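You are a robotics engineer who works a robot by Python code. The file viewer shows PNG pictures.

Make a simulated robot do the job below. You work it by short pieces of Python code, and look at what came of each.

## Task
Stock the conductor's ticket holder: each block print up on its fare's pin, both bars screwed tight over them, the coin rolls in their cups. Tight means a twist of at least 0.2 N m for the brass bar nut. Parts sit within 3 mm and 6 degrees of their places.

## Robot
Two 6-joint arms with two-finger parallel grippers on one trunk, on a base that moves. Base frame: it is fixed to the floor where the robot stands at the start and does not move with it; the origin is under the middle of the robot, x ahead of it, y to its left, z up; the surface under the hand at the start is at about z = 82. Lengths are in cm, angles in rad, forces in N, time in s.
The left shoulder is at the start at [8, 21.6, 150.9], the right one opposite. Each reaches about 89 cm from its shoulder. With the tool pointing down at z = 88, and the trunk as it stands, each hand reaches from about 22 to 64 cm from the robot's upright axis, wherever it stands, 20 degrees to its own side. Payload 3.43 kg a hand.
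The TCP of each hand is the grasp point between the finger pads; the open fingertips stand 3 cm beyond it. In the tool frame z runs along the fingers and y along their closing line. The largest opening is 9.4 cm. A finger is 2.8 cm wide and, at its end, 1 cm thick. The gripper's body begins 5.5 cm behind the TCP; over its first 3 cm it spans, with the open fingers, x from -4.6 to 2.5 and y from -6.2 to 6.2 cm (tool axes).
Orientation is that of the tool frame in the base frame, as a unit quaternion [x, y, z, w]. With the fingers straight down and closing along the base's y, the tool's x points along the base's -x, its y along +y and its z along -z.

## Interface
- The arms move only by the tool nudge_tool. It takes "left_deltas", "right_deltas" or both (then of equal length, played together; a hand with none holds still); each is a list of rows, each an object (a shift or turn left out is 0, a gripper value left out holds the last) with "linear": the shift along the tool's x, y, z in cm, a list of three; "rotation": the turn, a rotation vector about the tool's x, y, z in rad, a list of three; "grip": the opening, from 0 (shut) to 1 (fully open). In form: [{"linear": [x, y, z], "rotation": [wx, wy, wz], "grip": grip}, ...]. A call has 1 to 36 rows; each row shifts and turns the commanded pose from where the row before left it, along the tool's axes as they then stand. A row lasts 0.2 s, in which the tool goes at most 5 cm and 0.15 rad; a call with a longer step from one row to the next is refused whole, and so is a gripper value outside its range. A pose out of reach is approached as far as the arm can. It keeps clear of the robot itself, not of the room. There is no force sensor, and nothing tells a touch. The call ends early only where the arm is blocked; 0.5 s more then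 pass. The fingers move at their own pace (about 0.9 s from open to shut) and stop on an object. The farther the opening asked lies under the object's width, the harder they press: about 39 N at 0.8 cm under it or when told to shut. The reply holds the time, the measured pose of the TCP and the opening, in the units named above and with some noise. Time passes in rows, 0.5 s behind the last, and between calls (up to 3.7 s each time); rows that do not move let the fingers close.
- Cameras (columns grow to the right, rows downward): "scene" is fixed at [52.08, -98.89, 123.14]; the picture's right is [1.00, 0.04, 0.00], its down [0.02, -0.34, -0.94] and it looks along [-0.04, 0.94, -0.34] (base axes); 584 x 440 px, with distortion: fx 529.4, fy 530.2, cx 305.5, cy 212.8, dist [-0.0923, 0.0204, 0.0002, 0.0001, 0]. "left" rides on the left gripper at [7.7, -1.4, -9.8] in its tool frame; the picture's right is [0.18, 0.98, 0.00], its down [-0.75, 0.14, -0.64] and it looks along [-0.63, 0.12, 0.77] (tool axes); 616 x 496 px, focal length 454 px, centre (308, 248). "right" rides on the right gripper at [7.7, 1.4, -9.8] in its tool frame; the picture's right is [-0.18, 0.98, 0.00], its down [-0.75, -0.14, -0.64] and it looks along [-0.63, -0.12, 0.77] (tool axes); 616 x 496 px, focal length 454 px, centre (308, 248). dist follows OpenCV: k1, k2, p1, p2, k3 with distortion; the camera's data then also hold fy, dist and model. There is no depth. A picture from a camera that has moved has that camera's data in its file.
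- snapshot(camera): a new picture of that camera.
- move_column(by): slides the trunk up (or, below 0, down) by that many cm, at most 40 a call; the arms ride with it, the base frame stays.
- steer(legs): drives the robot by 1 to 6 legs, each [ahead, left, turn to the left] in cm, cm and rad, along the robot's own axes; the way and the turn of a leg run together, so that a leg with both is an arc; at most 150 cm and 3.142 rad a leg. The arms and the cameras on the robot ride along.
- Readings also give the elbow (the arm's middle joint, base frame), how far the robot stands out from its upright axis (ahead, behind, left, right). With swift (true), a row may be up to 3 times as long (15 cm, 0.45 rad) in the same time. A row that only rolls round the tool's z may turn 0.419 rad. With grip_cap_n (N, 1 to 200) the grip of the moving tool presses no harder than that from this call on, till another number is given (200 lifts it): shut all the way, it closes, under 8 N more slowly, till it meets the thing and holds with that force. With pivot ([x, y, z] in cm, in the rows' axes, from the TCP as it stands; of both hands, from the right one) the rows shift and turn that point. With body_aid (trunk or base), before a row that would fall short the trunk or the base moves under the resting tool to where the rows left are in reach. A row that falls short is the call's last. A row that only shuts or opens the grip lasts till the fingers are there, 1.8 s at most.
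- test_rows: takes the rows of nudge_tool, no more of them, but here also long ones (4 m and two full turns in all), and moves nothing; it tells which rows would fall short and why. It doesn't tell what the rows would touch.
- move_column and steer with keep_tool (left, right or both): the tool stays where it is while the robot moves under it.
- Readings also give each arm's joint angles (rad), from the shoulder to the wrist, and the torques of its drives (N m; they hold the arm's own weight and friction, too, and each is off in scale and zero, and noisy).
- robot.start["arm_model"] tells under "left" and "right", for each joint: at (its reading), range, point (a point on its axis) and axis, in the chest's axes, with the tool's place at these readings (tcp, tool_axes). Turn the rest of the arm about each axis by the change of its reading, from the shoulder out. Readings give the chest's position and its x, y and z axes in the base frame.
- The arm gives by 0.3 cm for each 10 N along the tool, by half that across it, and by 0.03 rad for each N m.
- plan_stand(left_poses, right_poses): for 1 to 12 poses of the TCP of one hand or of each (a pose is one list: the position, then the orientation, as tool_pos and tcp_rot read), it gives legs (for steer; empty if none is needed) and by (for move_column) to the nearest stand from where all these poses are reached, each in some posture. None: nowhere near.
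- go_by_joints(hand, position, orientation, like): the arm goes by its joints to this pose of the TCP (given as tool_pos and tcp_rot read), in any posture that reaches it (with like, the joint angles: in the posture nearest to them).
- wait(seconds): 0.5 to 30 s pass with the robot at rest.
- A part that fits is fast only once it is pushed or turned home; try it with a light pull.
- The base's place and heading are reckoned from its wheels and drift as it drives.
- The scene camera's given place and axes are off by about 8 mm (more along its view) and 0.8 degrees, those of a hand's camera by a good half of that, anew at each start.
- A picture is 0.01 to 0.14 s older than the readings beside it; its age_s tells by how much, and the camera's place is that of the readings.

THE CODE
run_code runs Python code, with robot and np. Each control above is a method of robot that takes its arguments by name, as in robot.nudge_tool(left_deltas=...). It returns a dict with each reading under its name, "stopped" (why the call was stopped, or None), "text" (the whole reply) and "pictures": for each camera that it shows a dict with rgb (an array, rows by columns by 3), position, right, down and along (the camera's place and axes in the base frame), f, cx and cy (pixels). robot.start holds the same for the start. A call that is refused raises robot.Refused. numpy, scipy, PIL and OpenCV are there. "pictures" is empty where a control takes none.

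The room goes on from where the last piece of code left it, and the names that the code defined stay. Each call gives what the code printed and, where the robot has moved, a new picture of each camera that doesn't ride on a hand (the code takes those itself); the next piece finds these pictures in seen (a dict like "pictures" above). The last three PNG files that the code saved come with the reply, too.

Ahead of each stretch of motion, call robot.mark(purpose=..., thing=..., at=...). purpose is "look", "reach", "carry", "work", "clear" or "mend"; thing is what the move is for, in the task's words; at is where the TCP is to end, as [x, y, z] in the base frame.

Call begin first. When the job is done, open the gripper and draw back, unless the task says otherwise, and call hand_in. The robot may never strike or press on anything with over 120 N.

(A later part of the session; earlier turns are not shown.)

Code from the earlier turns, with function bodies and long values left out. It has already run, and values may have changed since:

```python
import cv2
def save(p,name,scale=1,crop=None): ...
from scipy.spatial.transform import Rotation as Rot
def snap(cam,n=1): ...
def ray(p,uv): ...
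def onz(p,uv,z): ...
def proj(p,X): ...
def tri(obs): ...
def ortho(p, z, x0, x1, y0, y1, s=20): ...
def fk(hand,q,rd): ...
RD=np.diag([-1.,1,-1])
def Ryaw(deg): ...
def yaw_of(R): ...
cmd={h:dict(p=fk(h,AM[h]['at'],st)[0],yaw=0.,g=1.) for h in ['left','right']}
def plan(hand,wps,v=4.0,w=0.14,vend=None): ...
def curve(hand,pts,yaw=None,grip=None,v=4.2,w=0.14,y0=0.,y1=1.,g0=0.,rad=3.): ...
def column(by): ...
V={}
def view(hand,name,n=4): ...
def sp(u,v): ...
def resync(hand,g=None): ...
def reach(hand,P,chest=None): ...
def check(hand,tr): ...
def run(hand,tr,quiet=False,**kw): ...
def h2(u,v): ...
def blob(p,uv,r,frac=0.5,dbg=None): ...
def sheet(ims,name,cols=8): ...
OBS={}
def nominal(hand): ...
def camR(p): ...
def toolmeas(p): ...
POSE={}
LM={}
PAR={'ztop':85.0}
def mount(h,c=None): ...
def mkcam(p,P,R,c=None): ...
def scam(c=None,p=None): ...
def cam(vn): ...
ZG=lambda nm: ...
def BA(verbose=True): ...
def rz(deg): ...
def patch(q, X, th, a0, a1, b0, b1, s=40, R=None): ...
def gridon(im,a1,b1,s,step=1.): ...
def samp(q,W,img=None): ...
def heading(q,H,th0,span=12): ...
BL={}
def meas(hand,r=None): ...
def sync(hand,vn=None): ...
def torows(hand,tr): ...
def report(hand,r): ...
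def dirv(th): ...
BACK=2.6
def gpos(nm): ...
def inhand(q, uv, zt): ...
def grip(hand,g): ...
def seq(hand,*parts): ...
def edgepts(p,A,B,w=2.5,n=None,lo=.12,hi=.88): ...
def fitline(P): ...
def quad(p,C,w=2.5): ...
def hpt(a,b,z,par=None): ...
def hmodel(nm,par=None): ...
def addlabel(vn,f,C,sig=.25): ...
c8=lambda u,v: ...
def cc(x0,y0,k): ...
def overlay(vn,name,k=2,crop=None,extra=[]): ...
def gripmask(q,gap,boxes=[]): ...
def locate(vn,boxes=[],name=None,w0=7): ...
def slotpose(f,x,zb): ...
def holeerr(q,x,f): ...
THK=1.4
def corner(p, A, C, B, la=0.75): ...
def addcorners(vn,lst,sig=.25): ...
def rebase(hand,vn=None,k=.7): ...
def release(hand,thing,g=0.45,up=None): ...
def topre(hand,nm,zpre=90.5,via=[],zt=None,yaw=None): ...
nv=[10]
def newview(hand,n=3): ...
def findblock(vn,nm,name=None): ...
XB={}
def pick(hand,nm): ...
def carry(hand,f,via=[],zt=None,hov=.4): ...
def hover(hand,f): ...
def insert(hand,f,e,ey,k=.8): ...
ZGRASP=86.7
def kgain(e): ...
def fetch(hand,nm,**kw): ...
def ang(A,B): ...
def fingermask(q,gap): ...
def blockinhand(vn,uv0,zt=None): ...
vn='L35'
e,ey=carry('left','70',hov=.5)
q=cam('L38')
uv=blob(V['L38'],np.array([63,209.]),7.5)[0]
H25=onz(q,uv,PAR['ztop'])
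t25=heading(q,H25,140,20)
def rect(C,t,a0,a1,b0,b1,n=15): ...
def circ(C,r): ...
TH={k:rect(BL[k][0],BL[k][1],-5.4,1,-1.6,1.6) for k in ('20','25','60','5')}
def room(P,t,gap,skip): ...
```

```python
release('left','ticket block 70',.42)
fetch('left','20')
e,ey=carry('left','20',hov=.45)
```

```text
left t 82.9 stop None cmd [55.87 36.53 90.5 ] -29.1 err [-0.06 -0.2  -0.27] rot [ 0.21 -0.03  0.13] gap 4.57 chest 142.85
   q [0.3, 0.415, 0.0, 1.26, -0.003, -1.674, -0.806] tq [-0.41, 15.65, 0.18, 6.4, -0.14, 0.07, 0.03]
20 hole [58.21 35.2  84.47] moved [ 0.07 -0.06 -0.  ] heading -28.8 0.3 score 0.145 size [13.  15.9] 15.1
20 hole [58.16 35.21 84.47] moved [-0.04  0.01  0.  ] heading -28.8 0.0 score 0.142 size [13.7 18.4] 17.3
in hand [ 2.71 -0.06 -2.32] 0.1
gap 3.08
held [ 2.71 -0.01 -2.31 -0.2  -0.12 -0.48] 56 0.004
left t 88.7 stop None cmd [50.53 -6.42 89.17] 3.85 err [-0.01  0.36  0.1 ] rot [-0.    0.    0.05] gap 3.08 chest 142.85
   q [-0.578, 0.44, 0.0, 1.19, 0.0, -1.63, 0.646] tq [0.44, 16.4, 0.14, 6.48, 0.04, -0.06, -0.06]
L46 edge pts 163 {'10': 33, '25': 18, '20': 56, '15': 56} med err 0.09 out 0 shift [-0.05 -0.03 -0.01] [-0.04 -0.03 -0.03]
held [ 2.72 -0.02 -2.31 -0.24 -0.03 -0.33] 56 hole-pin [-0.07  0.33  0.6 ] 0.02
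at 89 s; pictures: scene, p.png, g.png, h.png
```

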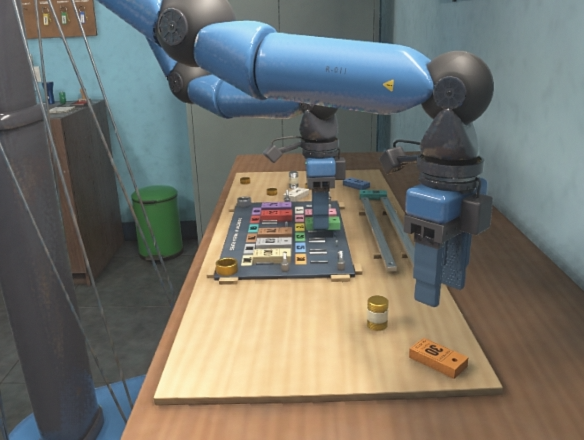

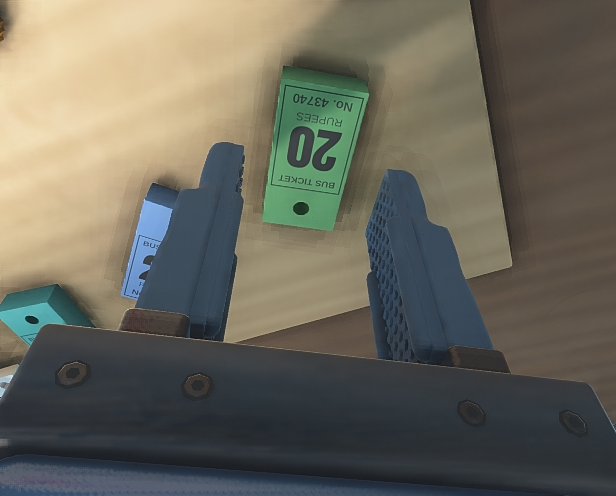

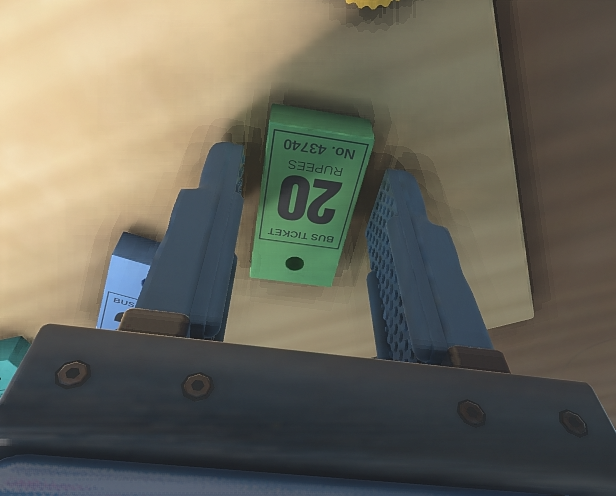

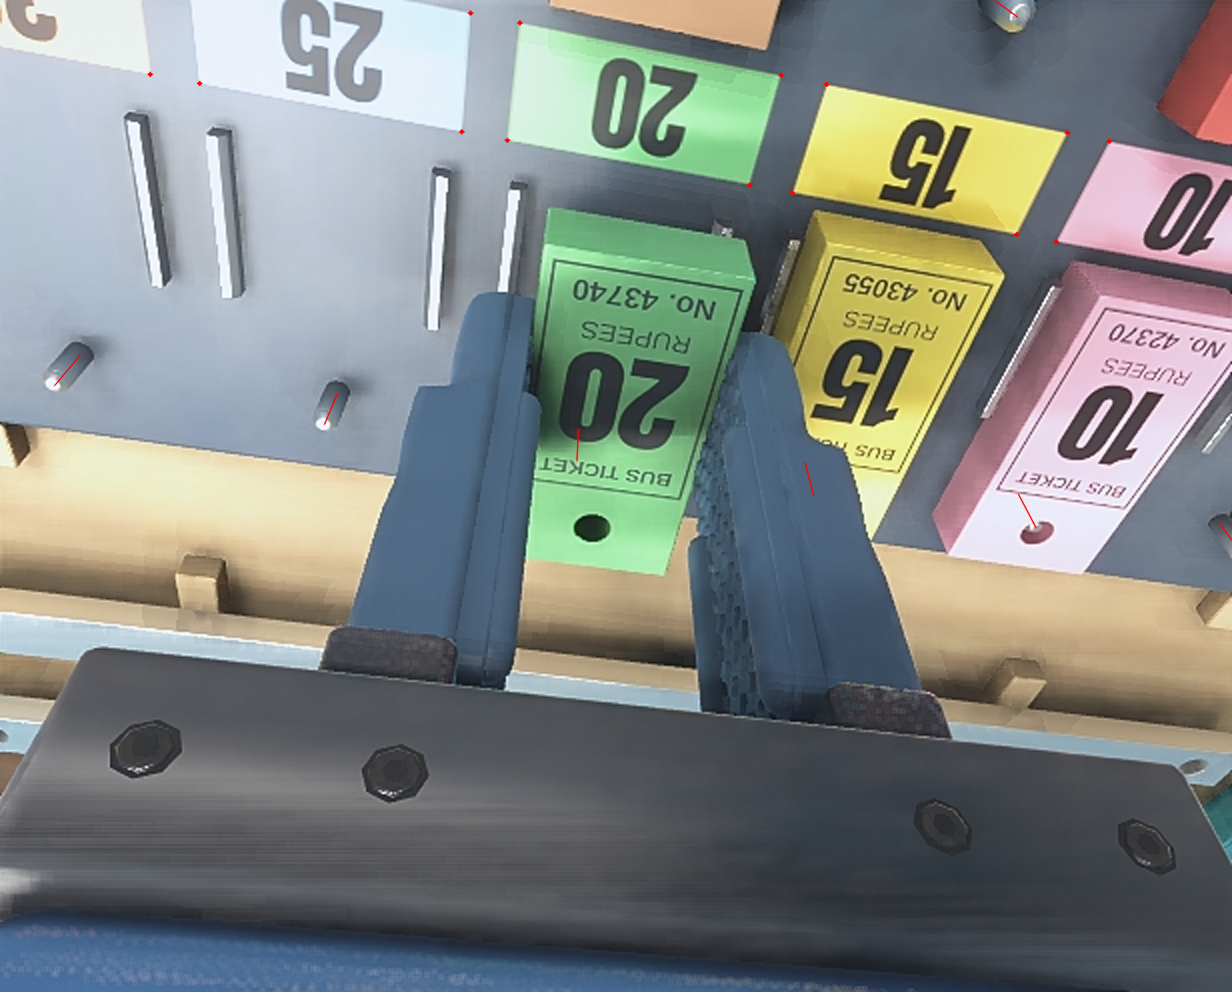

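```python
assert insert('left','20',e,ey,kgain(e))
save(V['L'+str(nv[0])],'s.png',1)
release('left','ticket block 20',.42)
fetch('left','25')
e,ey=carry('left','25',hov=.45)
```

```text
L47 edge pts 164 {'10': 23, '25': 29, '20': 56, '15': 56} med err 0.09 out 0 shift [-0.07 -0.07  0.03] [-0.05 -0.03  0.03]
held [ 2.72 -0.02 -2.31 -0.25 -0.2  -0.35] 56 hole-pin [ 0.04 -0.05 -1.13] -0.03
SEATED
left t 95.1 stop None cmd [59.31 27.95 90.5 ] 139.0 err [ 0.1  -0.21  0.05] rot [0.01 0.01 0.05] gap 4.59 chest 142.85
   q [0.12, 0.473, 0.0, 1.173, 0.0, -1.646, 2.307] tq [0.2, 17.2, 0.16, 6.29, 0.09, 0.17, -0.02]
25 hole [57.32 29.67 84.47] moved [-0.02  0.01  0.  ] heading 137.4 -1.6 score 0.145 size [13.  15.7] 14.3
25 hole [57.32 29.63 84.47] moved [ 0.   -0.03  0.  ] heading 137.6 0.2 score 0.142 size [14.  18.1] 16.4
in hand [ 2.67  0.09 -2.21] 0.3
gap 3.09
held [ 2.66 -0.02 -2.24 -0.24 -0.3   0.04] 54 0.004
left t 102.1 stop None cmd [ 50.9  -11.41  89.1 ] 3.89 err [ 0.04 -0.11  0.19] rot [-0.    0.01 -0.2 ] gap 3.09 chest 142.85
   q [-0.658, 0.562, 0.0, 0.99, 0.0, -1.552, 0.723] tq [0.4, 18.28, 0.12, 6.46, 0.03, -0.07, -0.04]
L51 edge pts 161 {'30': 20, '25': 56, '20': 56, '15': 29} med err 0.08 out 0 shift [-0.04 -0.03  0.04] [-0.02 -0.02 -0.01]
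held [ 2.65 -0.02 -2.23 -0.31 -0.21 -0.05] 55 hole-pin [-0.03 -0.14  0.72] -0.25
at 102 s; pictures: scene, p.png, g.png, h.png
```

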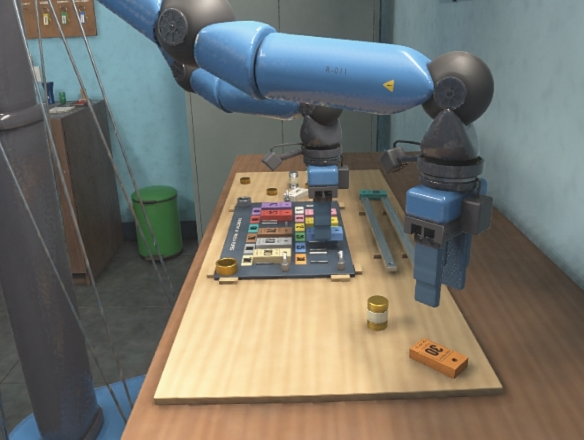

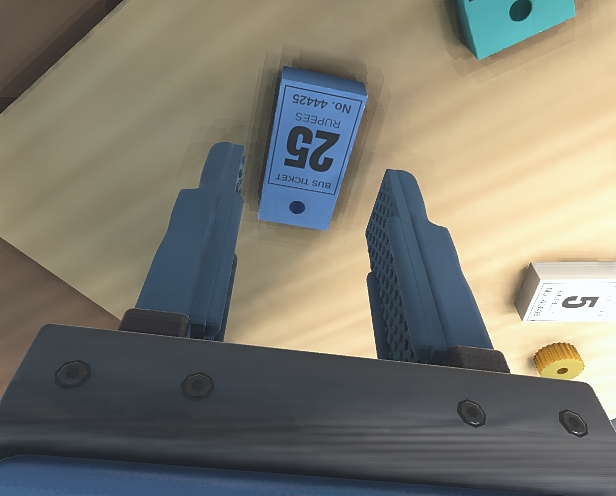

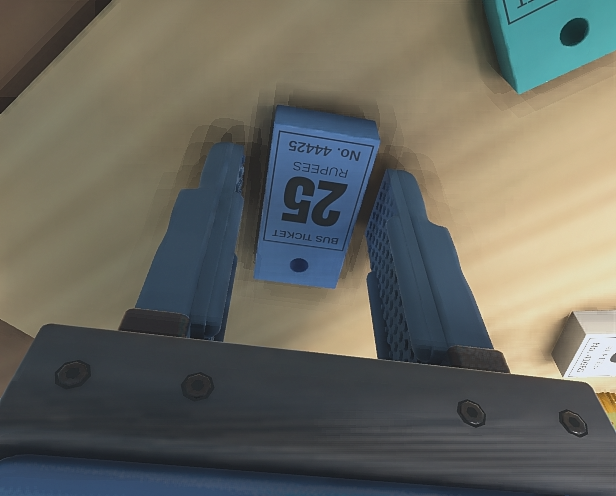

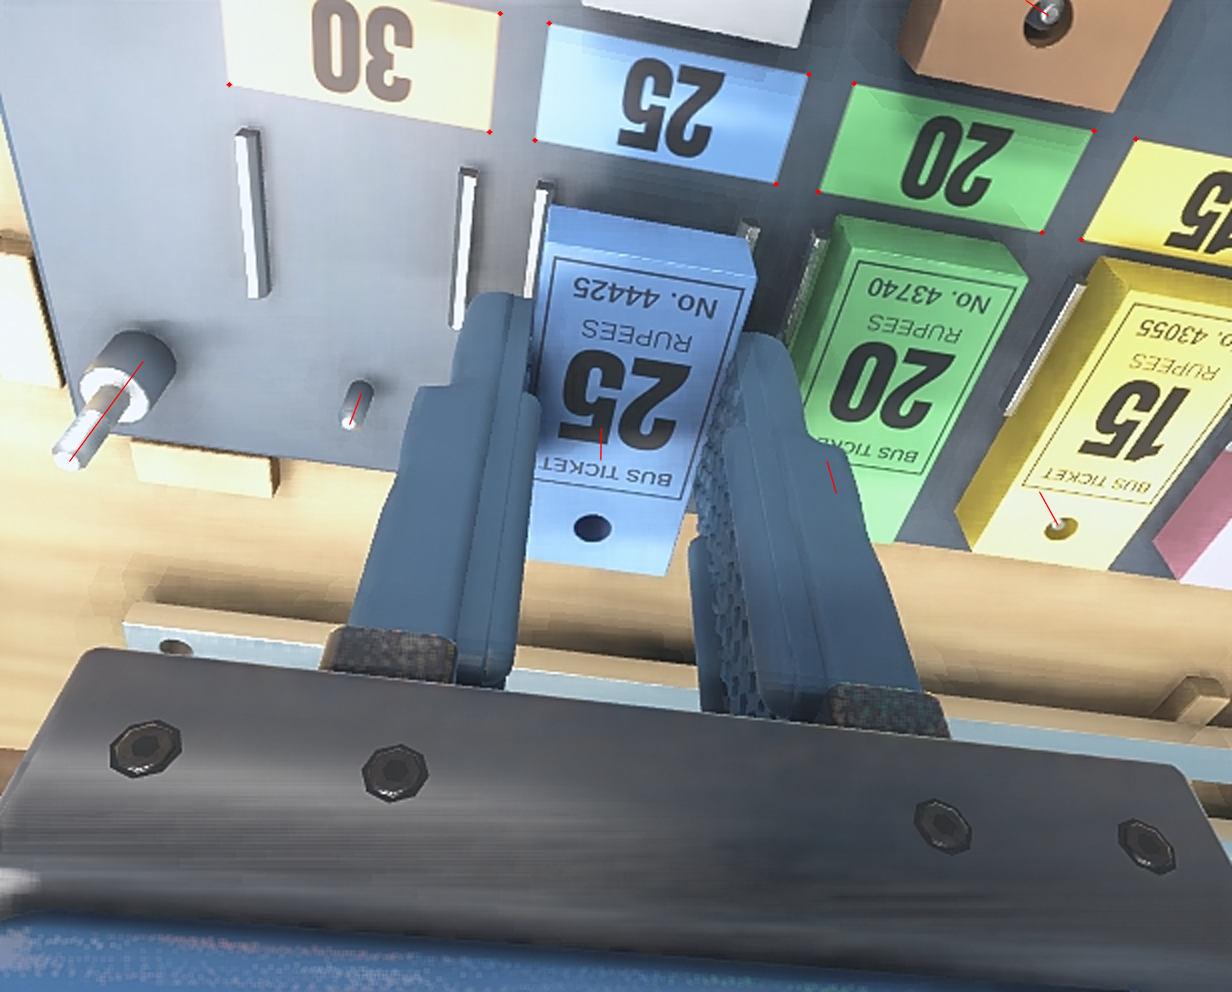

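```python
assert insert('left','25',e,ey,kgain(e))
release('left','ticket block 25',.42)
wrap=lambda a:(a+180)%360-180
FLIP={'60'}
def gpos(nm): H,t=BL[nm]; P=H-BACK*dirv(t); P[2]=ZGRASP; return P,(t-180 if nm in FLIP else t)
def holeerr(q,x,f):
    Rw=q['R']@RD; Hb=q['P']+Rw@(x[:3]+Rot.from_euler('zyx',x[3:6],degrees=True).apply([0,0,-THK])); e=Hb-hmodel('P'+f)
    return e,wrap(yaw_of(q['R'])+x[3]-PAR['hth'])
def pick(hand,nm):
    P,t=gpos(nm); robot.mark(purpose='reach',thing='ticket block '+nm,at=P.tolist()); sg=-1 if nm in FLIP else 1
    rebase(hand,k=.5); run(hand,curve(hand,[P+[0,0,1.5],P],yaw=t,y1=.6,v=3),quiet=True)
    grasp(hand,nm)
def grasp(hand,nm):
    sg=-1 if nm in FLIP else 1
    vn=newview(hand,2); H,t2,s,uv=findblock(vn,nm); q=cam(vn); x=rz(-yaw_of(q['R']))@(H-q['P']); dy=wrap(t2-yaw_of(q['R'])+(180 if sg<0 else 0))
    print('in hand',x,round(dy,1)); save(V[vn],'g.png',1)
    if not(abs(x[0]-sg*BACK)<.6 and abs(x[1])<.45 and abs(dy)<5 and s>.02): raise RuntimeError('block not in place')
    r=run(hand,grip(hand,0.25),quiet=True); print('gap',r[hand+'_finger_gap'])
    if not 2.9<r[hand+'_finger_gap']<3.3: raise RuntimeError('grip')
    vn=newview(hand,2); q0=mkcam(V[vn],np.zeros(3),RD); xb,n,rms,_,uv=blockinhand(vn,proj(q0,[x[0],0,x[2]]),x[2]); print('held',xb,n,round(rms,3)); XB[hand]=(xb,uv)
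rebase('left',k=.6); topre('left','60')
vn=newview('left'); H,t,s,uv=findblock(vn,'60'); save(V[vn],'p.png',2)
```

```text
L52 edge pts 146 {'30': 26, '25': 43, '20': 56, '15': 21} med err 0.09 out 0 shift [-0.05 -0.04 -0.01] [-0.05 -0.02  0.04]
held [ 2.65 -0.02 -2.23 -0.29 -0.19  0.03] 55 hole-pin [-0.06 -0.02 -1.16] -0.19
SEATED
left t 106.8 stop None cmd [62.9  19.25 90.5 ] -2.0 err [-0.19  0.22 -0.02] rot [0.22 0.05 0.08] gap 4.57 chest 142.85
   q [-0.038, 0.581, 0.0, 0.995, -0.003, -1.576, 0.005] tq [-0.24, 18.69, 0.35, 6.39, -0.14, 0.15, 0.02]
60 hole [60.28 19.29 84.47] moved [-0.03 -0.05  0.  ] heading 176.2 -1.8 score 0.112 size [18.7 19.1] 18.2
at 107 s; pictures: scene, h.png, p.png
```

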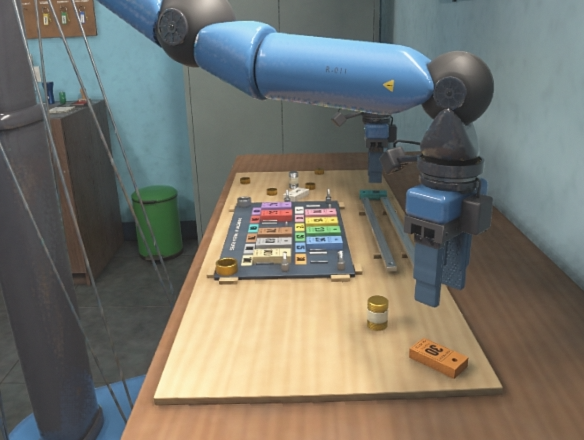

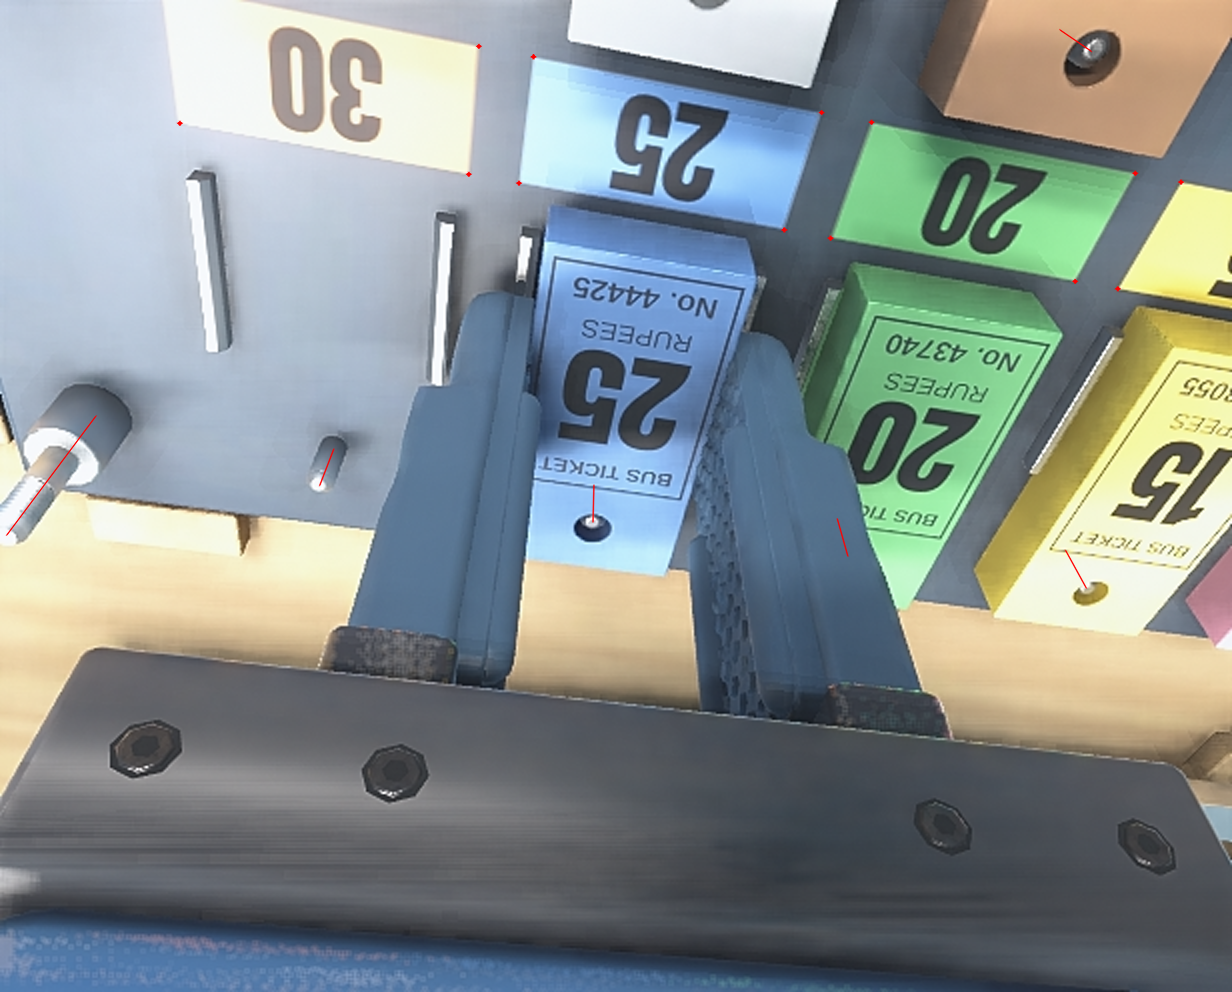

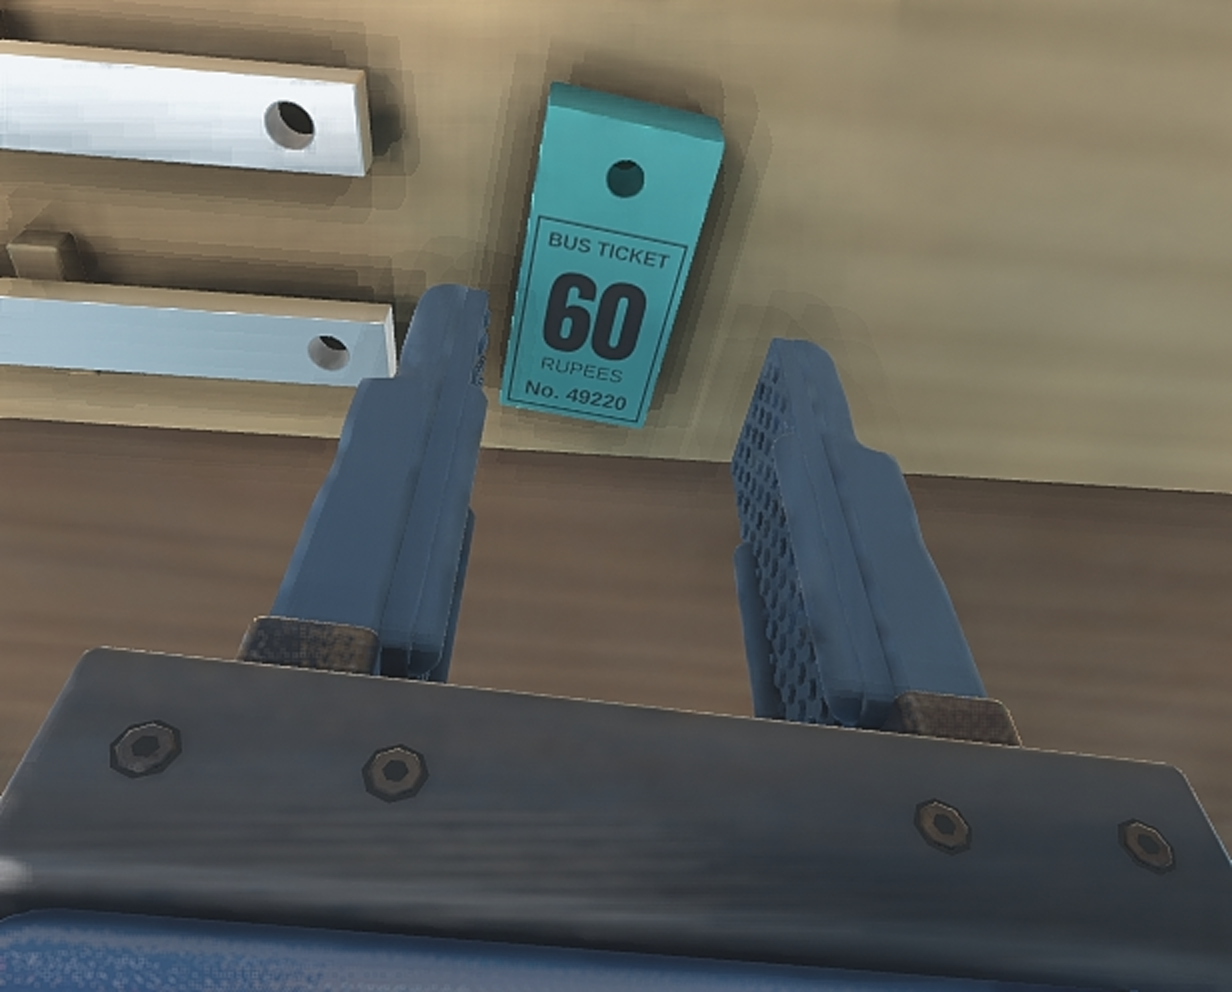

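```python
VBL=vn; BL['60']=(H,t); q=cam(vn); print(onz(q,h2(388,320),84.6),onz(q,h2(391,384),84.6),onz(q,h2(360,173),84.6))
pick('left','60')
xb=XB['left'][0]
if xb[3]<0: xb[3]+=360
HELD=[[(-4.3,4.3),(-1.7,1.7),(2.1,3.9)]]
print(slotpose('60',xb,85.5))
e,ey=carry('left','60',hov=.45)
```

```text
[63.72 15.04 84.6 ] [65.25 15.08 84.6 ] [60.8  14.59 84.6 ]
60 hole [60.3  19.3  84.47] moved [0.03 0.01 0.  ] heading 176.2 -0.0 score 0.089 size [21.7 23.5] 22.3
in hand [-2.57 -0.04 -2.13] -0.0
gap 3.09
held [ -2.44  -0.02  -2.29 180.28  -0.32  -0.1 ] 52 0.006
(array([41.3 , -2.01, 89.19]), np.float64(-176.623319541646))
left t 114.6 stop None cmd [41.3  -2.01 89.15] -176.62 err [ 0.13  0.14 -0.2 ] rot [ 0.11 -0.13  0.17] gap 3.09 chest 142.85
   q [-0.614, 0.143, 0.0, 1.606, -0.002, -1.749, -2.466] tq [-0.09, 11.64, 0.27, 6.07, -0.05, 0.16, 0.01]
L56 edge pts 233 {'80': 25, '15': 37, '20': 56, '40': 32, '5': 1, '10': 21, '25': 23, '50': 18, '100': 20} med err 0.12 out 2 shift [-0.03 -0.15  0.06] [0.   0.12 0.02]
held [ -2.43  -0.    -2.33 179.67  -2.52  -0.89] 34 hole-pin [-0.01  0.08  0.29] -0.42
at 115 s; pictures: scene, g.png, h.png
```

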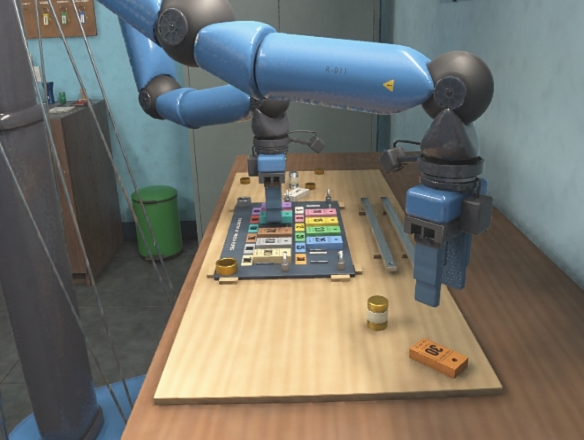

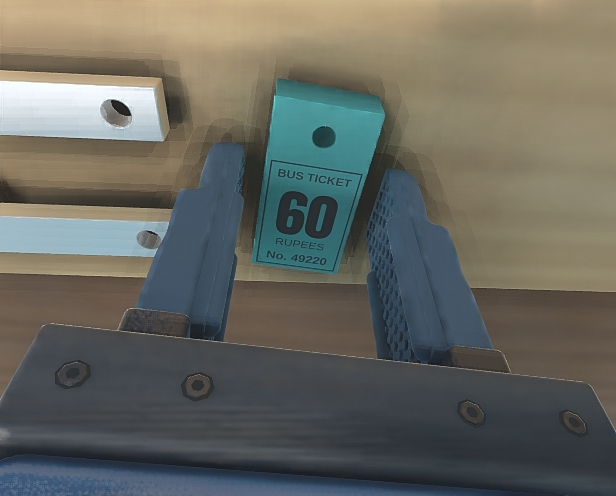

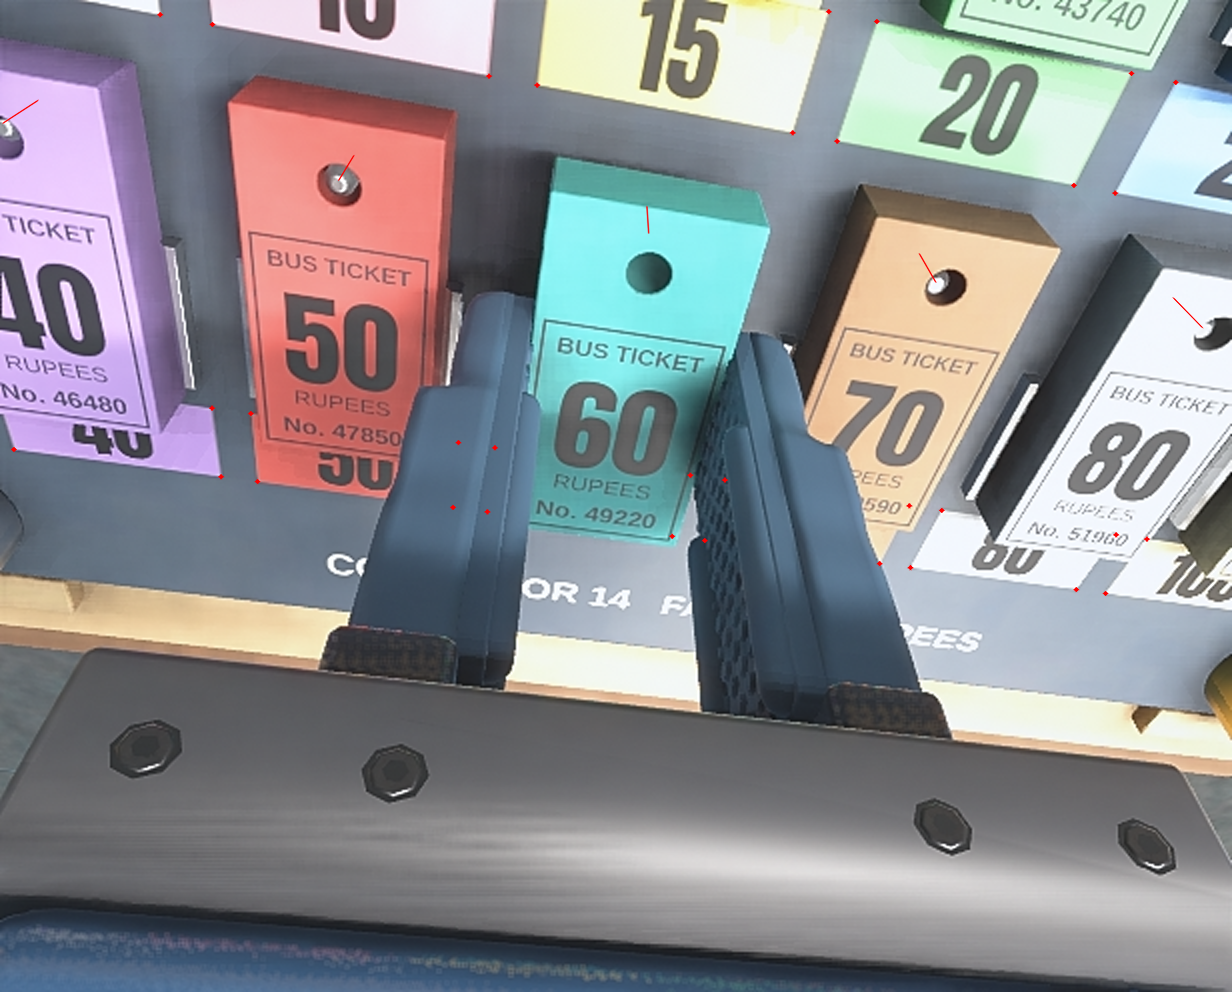

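```python
q0=mkcam(V['L55'],np.zeros(3),RD); a=blockinhand('L55',XB['left'][1],-2.29); b=blockinhand('L56',XB['left'][1],-2.29); print(a,b,sep='\n')
_heading=heading
def heading(q,H,th0,span=12): return (th0,1.) if span==4 else _heading(q,H,th0,span)
b=blockinhand('L56',XB['left'][1],-2.29); print(b)
e,ey=hover('left','60')
```

```text
(array([ -2.43,  -0.01,  -2.32, 179.96,  -1.7 ,  -0.53]), 38, np.float64(0.005119808499236436), array([-2.51, -0.02, -2.29]), array([323.71, 136.34]))
(array([ -2.43,  -0.  ,  -2.33, 179.66,  -2.54,  -0.88]), 34, np.float64(0.005752828883889774), array([-2.51, -0.01, -2.29]), array([324.18, 136.18]))
(array([ -2.44,  -0.01,  -2.29, 180.13,  -0.28,  -0.22]), 34, np.float64(0.004999515919520976), array([-2.51, -0.01, -2.29]), array([324.18, 136.18]))
L57 edge pts 233 {'80': 25, '15': 37, '20': 56, '40': 32, '5': 1, '10': 21, '25': 23, '50': 18, '100': 20} med err 0.12 out 2 shift [-0.03 -0.15  0.06] [0.   0.11 0.02]
held [ -2.43  -0.    -2.34 179.62  -2.79  -0.85] 31 hole-pin [-0.02  0.08  0.28] -0.47
at 115 s; pictures: h.png
```

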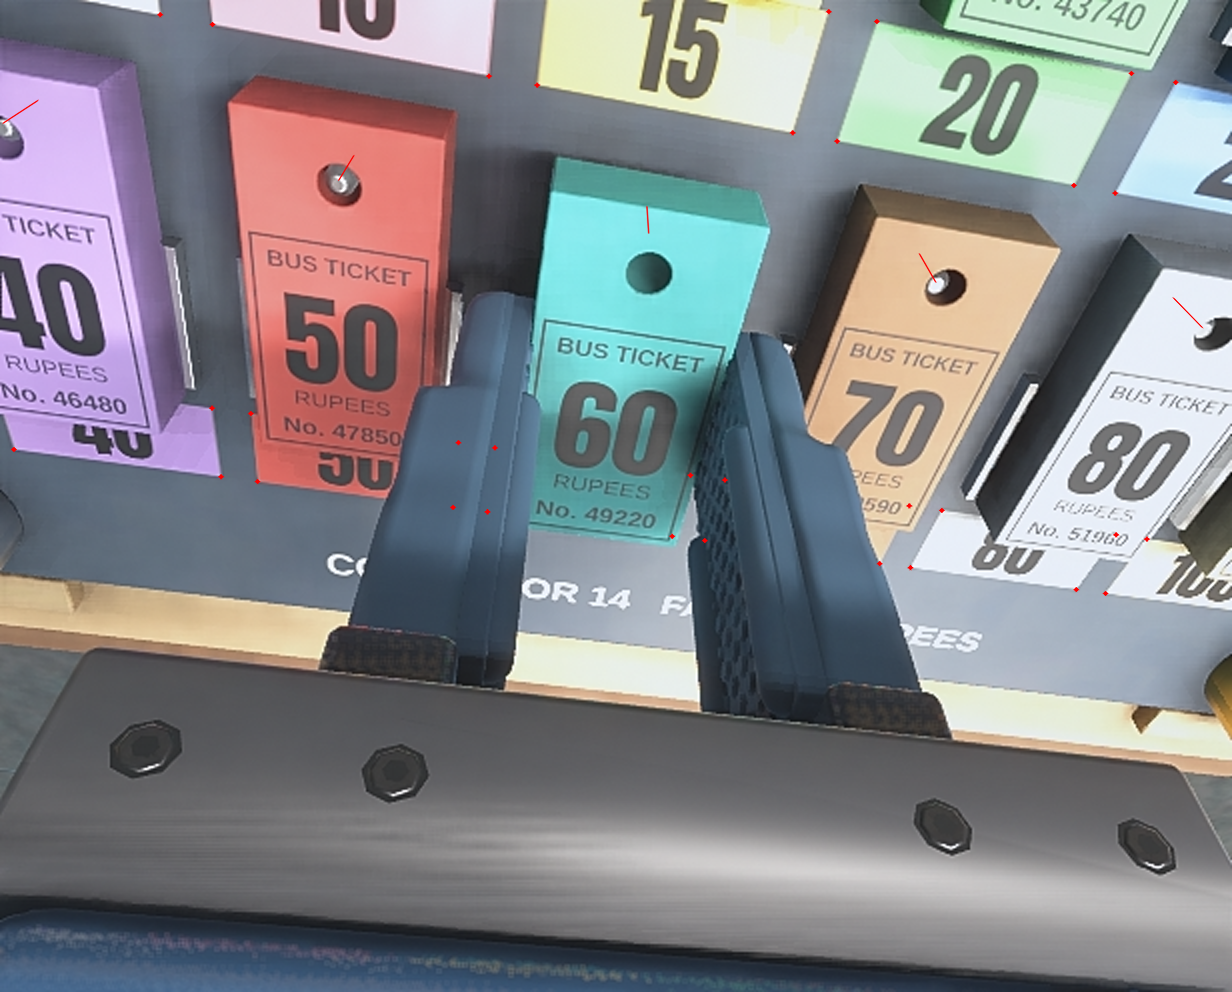

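```python
heading=_heading
xb=np.array([-2.44,-.01,-2.29,180.15,-.3,-.15]); e,ey=holeerr(cam('L57'),xb,'60'); print(e,ey)
hand='left'; c=cmd[hand]; T=c['p']-[.3*e[0],.3*e[1],0]; dz=e[2]+PAR['zpin']-PAR['zpl']-0.02
run(hand,plan(hand,[(T-[0,0,e[2]+.15],None,None,.3),(T-[0,0,dz],None,None,.5)]))
vn=newview(hand); q=locate(vn,HELD); print(holeerr(q,xb,'60'),blob(V[vn],np.array([324.2,136.2]),11)); overlay(vn,'h.png',2); V60=vn
```

```text
[0.05 0.08 0.33] 0.06012759881170382
left t 115.7 stop None cmd [41.28 -2.03 87.74] -176.62 err [ 0.08 -0.09  0.76] rot [-0.03 -1.23  0.24] gap 3.09 chest 142.89
   q [-0.62, 0.143, 0.0, 1.59, -0.01, -1.717, -2.459] tq [0.0, 4.57, 0.17, 0.99, 0.36, 0.27, -0.11]
L58 edge pts 222 {'80': 22, '15': 25, '20': 56, '40': 29, '5': 3, '10': 23, '25': 23, '50': 19, '100': 22} med err 0.12 out 1 shift [-0.02 -0.04  0.07] [0.05 0.11 0.07]
(array([ 0.13, -0.07, -0.  ]), np.float64(0.21496090990848415)) (array([324.36, 136.47]), (20.782241821289062, 22.991823196411133))
at 116 s; pictures: scene, h.png
```

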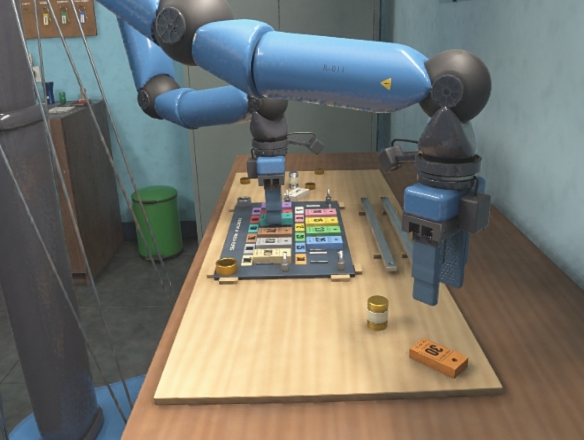

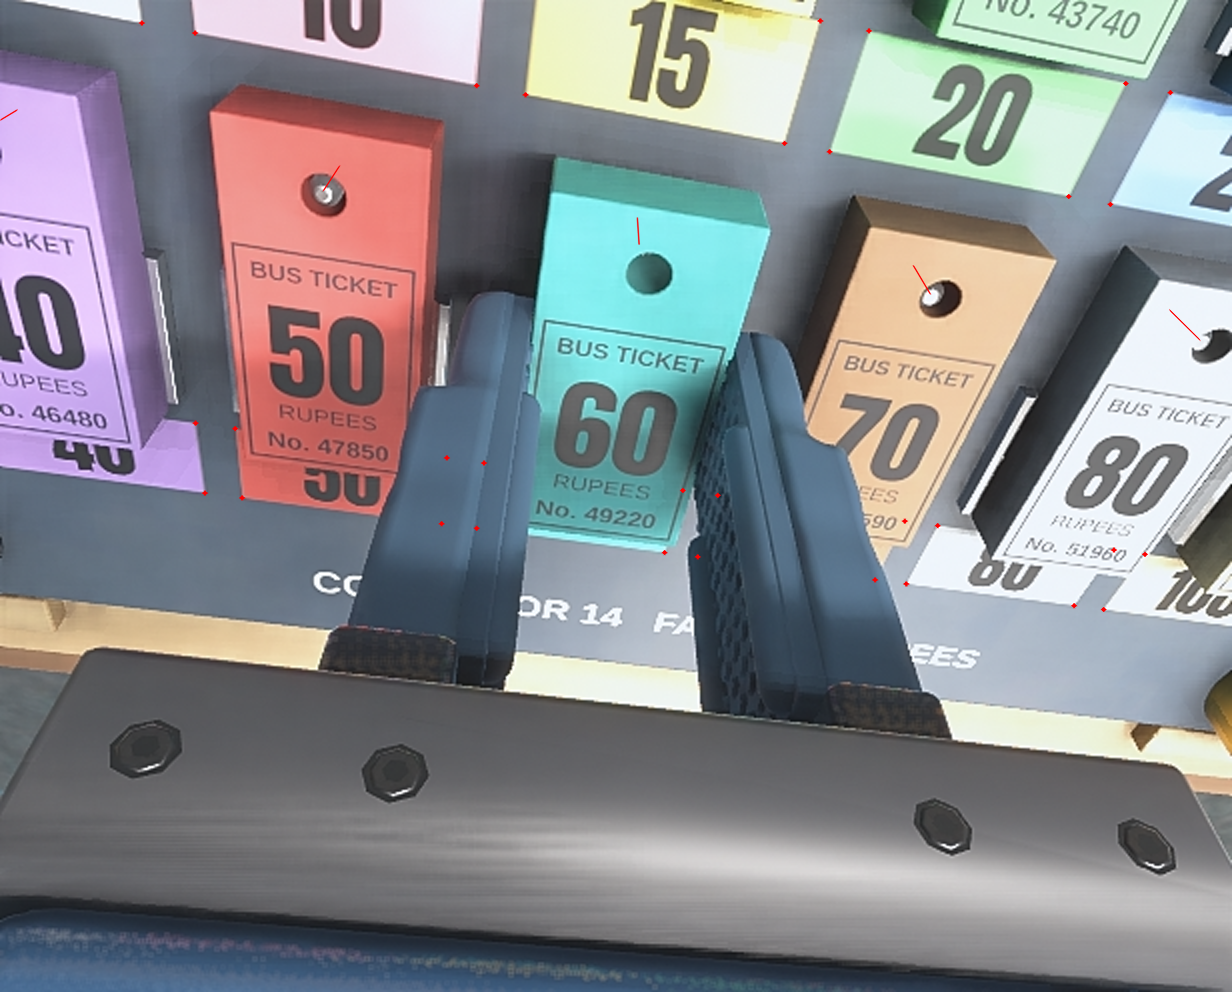

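```python
ims=[]
lst=[('L56','P50'),('L58','P50'),('L56','P70'),('L58','P70'),('L52','P70'),('L51','P70'),('L41','P50'),('L41','P80'),('L35','P60'),('L37','P60'),('L46','P60'),('L35','P70')]
for v,l in lst:
    q=cam(v); u=proj(q,hmodel(l)); K=10; gx,gy=np.meshgrid(u[0]+(np.arange(320)-160)/K,u[1]+(np.arange(320)-160)/K)
    a=cv2.remap(q['rgb'],gx.astype(np.float32),gy.astype(np.float32),cv2.INTER_CUBIC); a[160,::5]=(255,0,0); a[::5,160]=(255,0,0); cv2.putText(a,v+l,(4,14),0,.5,(0,255,0)); ims.append(a)
sheet(ims,'a.png',4)
```

```text
at 116 s; pictures: a.png
```

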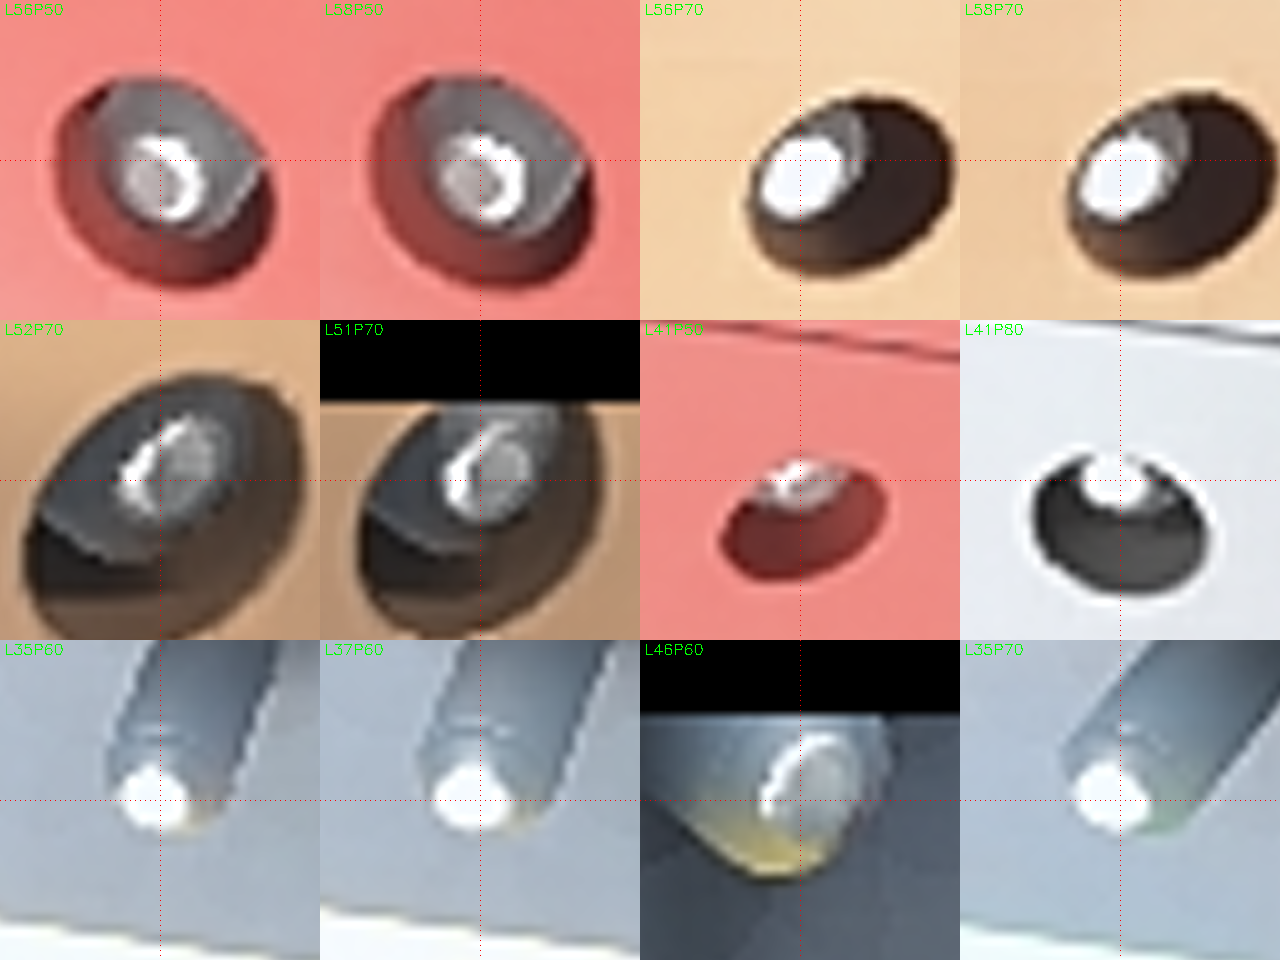

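```python
tips=[('L56','P50',(149,186)),('L58','P50',(149,186)),('L56','P70',(157,180)),('L52','P70',(186,148)),('L51','P70',(184,150)),('L46','P60',(187,143)),('L35','P60',(153,168)),('L35','P70',(148,166))]
new={(v,l):proj(cam(v),hmodel(l))+(np.array(g)-160)/10 for v,l,g in tips}
for k in list(OBS):
    if k[1][0]=='P': OBS[k]=(OBS[k][0],1.5)
for k,u in new.items(): OBS[k]=(u,.35); LM.setdefault(k[1],hmodel(k[1]))
for v in ('L56','L58'): addcorners(v,[('20',0),('20',1),('20',2),('20',3),('15',2),('15',3),('10',3),('25',2),('40',0),('80',0),('80',1),('100',1)][2:] )
addcorners('L52',[('25',i) for i in range(4)]+[('20',i) for i in range(4)]+[('30',1),('30',2),('15',3)])
addcorners('L51',[('25',i) for i in range(4)]+[('20',i) for i in range(4)]+[('30',2),('15',3)])
addcorners('L46',[('15',i) for i in range(4)]+[('20',i) for i in range(4)]+[('10',0),('10',3),('25',2)])
print(); BA()
```

```text
20 2 [0.2  0.09]; 20 3 [ 0.13 -0.09]; 15 2 [-0. -0.]; 15 3 [-0.2   0.14]; 10 3 [0. 0.]; 25 2 [ 0.19 -0.01]; 40 0 [-0.02 -0.08]; 80 0 [ 0.19 -0.14]; 80 1 [-0.13 -0.14]; 100 1 [-0.16 -0.03]; 20 2 [0.17 0.01]; 20 3 [ 0.08 -0.16]; 15 2 [-0.  0.]; 15 3 [-0.07 -0.81]; 10 3 [-0. -0.]; 25 2 [0.12 0.03]; 40 0 [-0.02 -0.09]; 80 0 [ 0.28 -0.15]; 80 1 [-0.17 -0.06]; 100 1 [-0.17 -0.04]; 25 0 [-0.11  0.11]; 25 1 [-0.22  0.25]; 25 2 [-0.43 -0.49]; 25 3 [ 0.14 -0.29]; 20 0 [0.3 0.3]; 20 1 [-0.12  0.13]; 20 2 [-0.14 -0.22]; 20 3 [ 0.63 -0.24]; 30 1 [-0.24  0.05]; 30 2 [-0.08 -0.03]; 15 3 [ 0.26 -0.01]; 25 0 [0.1  0.09]; 25 1 [-0.33  0.24]; 25 2 [-0.38 -0.43]; 25 3 [ 0.13 -0.25]; 20 0 [0.23 0.32]; 20 1 [-0.1   0.15]; 20 2 [-0.16 -0.11]; 20 3 [ 0.48 -0.24]; 30 2 [-0.06 -0.27]; 15 3 [ 0.22 -0.01]; 15 0 [0.18 0.22]; 15 1 [-0.19  0.19]; 15 2 [-0.17 -0.15]; 15 3 [ 0.45 -0.19]; 20 0 [-0.03 -0.02]; 20 1 [-0.36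  0.15]; 20 2 [-0.28 -0.4 ]; 20 3 [-0.05 -0.01]; 10 0 [0.08 0.28]; 10 3 [ 0.31 -0.1 ]; 25 2 [-0.04 -0.25]; 
L0 6 rms 0.04 pose (array([-0.03,  0.01,  0.01]), array([0., 0., 0.])) []
L1 5 rms 0.03 pose (array([ 0.01,  0.  , -0.02]), array([ 0.  ,  0.01, -0.01])) []
L32 1 rms 0.01 pose (array([-0.02, -0.02, -0.02]), array([-0.,  0., -0.])) []
L35 21 rms 0.17 pose (array([-0.01, -0.01,  0.02]), array([ 0.05,  0.01, -0.02])) []
L46 12 rms 0.18 pose (array([-0.02, -0.01, -0.03]), array([-0.  ,  0.01, -0.02])) []
L51 11 rms 0.14 pose (array([-0.01, -0.02,  0.03]), array([-0.01, -0.01, -0.  ])) []
L52 12 rms 0.16 pose (array([-0.02, -0.02, -0.02]), array([-0.02, -0.01,  0.01])) []
L56 12 rms 0.13 pose (array([-0.  , -0.12,  0.04]), array([-0.02,  0.03, -0.01])) []
L58 11 rms 0.15 pose (array([-0.  , -0.  ,  0.05]), array([ 0.02, -0.  ,  0.04])) []
R0 3 rms 0.07 pose (array([ 0.02, -0.01,  0.01]), array([-0.01, -0.01,  0.  ])) []
R1 3 rms 0.17 pose (array([0.05, 0.02, 0.02]), array([ 0.02, -0.03,  0.  ])) []
R11 3 rms 0.04 pose (array([ 0.01,  0.01, -0.07]), array([ 0.01, -0.  ,  0.  ])) []
R2 25 rms 0.33 pose (array([-0.03, -0.05,  0.01]), array([-0.  ,  0.04, -0.05])) []
R24 11 rms 0.31 pose (array([ 0.03, -0.02,  0.06]), array([ 0.02, -0.01, -0.01])) []
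R29 14 rms 0.13 pose (array([0.04, 0.07, 0.01]), array([ 0.03, -0.03,  0.  ])) []
R3 10 rms 0.14 pose (array([0.01, 0.02, 0.03]), array([-0.06, -0.05,  0.01])) []
R4 2 rms 0.07 pose (array([ 0.01,  0.05, -0.03]), array([ 0.03,  0.02, -0.01])) []
R7 23 rms 0.59 pose (array([-0.03,  0.11, -0.07]), array([-0.01,  0.02,  0.05])) []
R8 14 rms 0.25 pose (array([-0.01, -0.02, -0.02]), array([-0.02,  0.03,  0.  ])) []
S0 27 rms 0.23 pose None []
right [-0.14 -0.22  0.88] [-0.15  0.   -0.07] 0.0023 +- [0.04 0.02 0.05] [0.07 0.06 0.05]
left [ 0.87 -0.22 -0.35] [-0.55 -0.08  0.26] 0.0001 +- [0.05 0.02 0.05] [0.09 0.07 0.06]
scene [ 0.11 -0.72 -0.54] [ 0.05 -0.13  0.93] -0.0 +- [0.16 0.17 0.18] [0.08 0.09 0.14]
[1.39 0.1 ] {'alab': np.float64(-6.603), 'bs': np.float64(16.817), 'drow': np.float64(9.216), 'hth': np.float64(3.655), 'hx': np.float64(43.873), 'hy': np.float64(-4.321), 'la': np.float64(1.828), 'lb': np.float64(4.233), 'pitch': np.float64(5.005), 'zpin': np.float64(85.078), 'zpl': np.float64(83.888), 'zstud': np.float64(87.139), 'ztop': np.float64(84.453)} cost 81.8 667
at 116 s; pictures: none, as the robot has not moved
```

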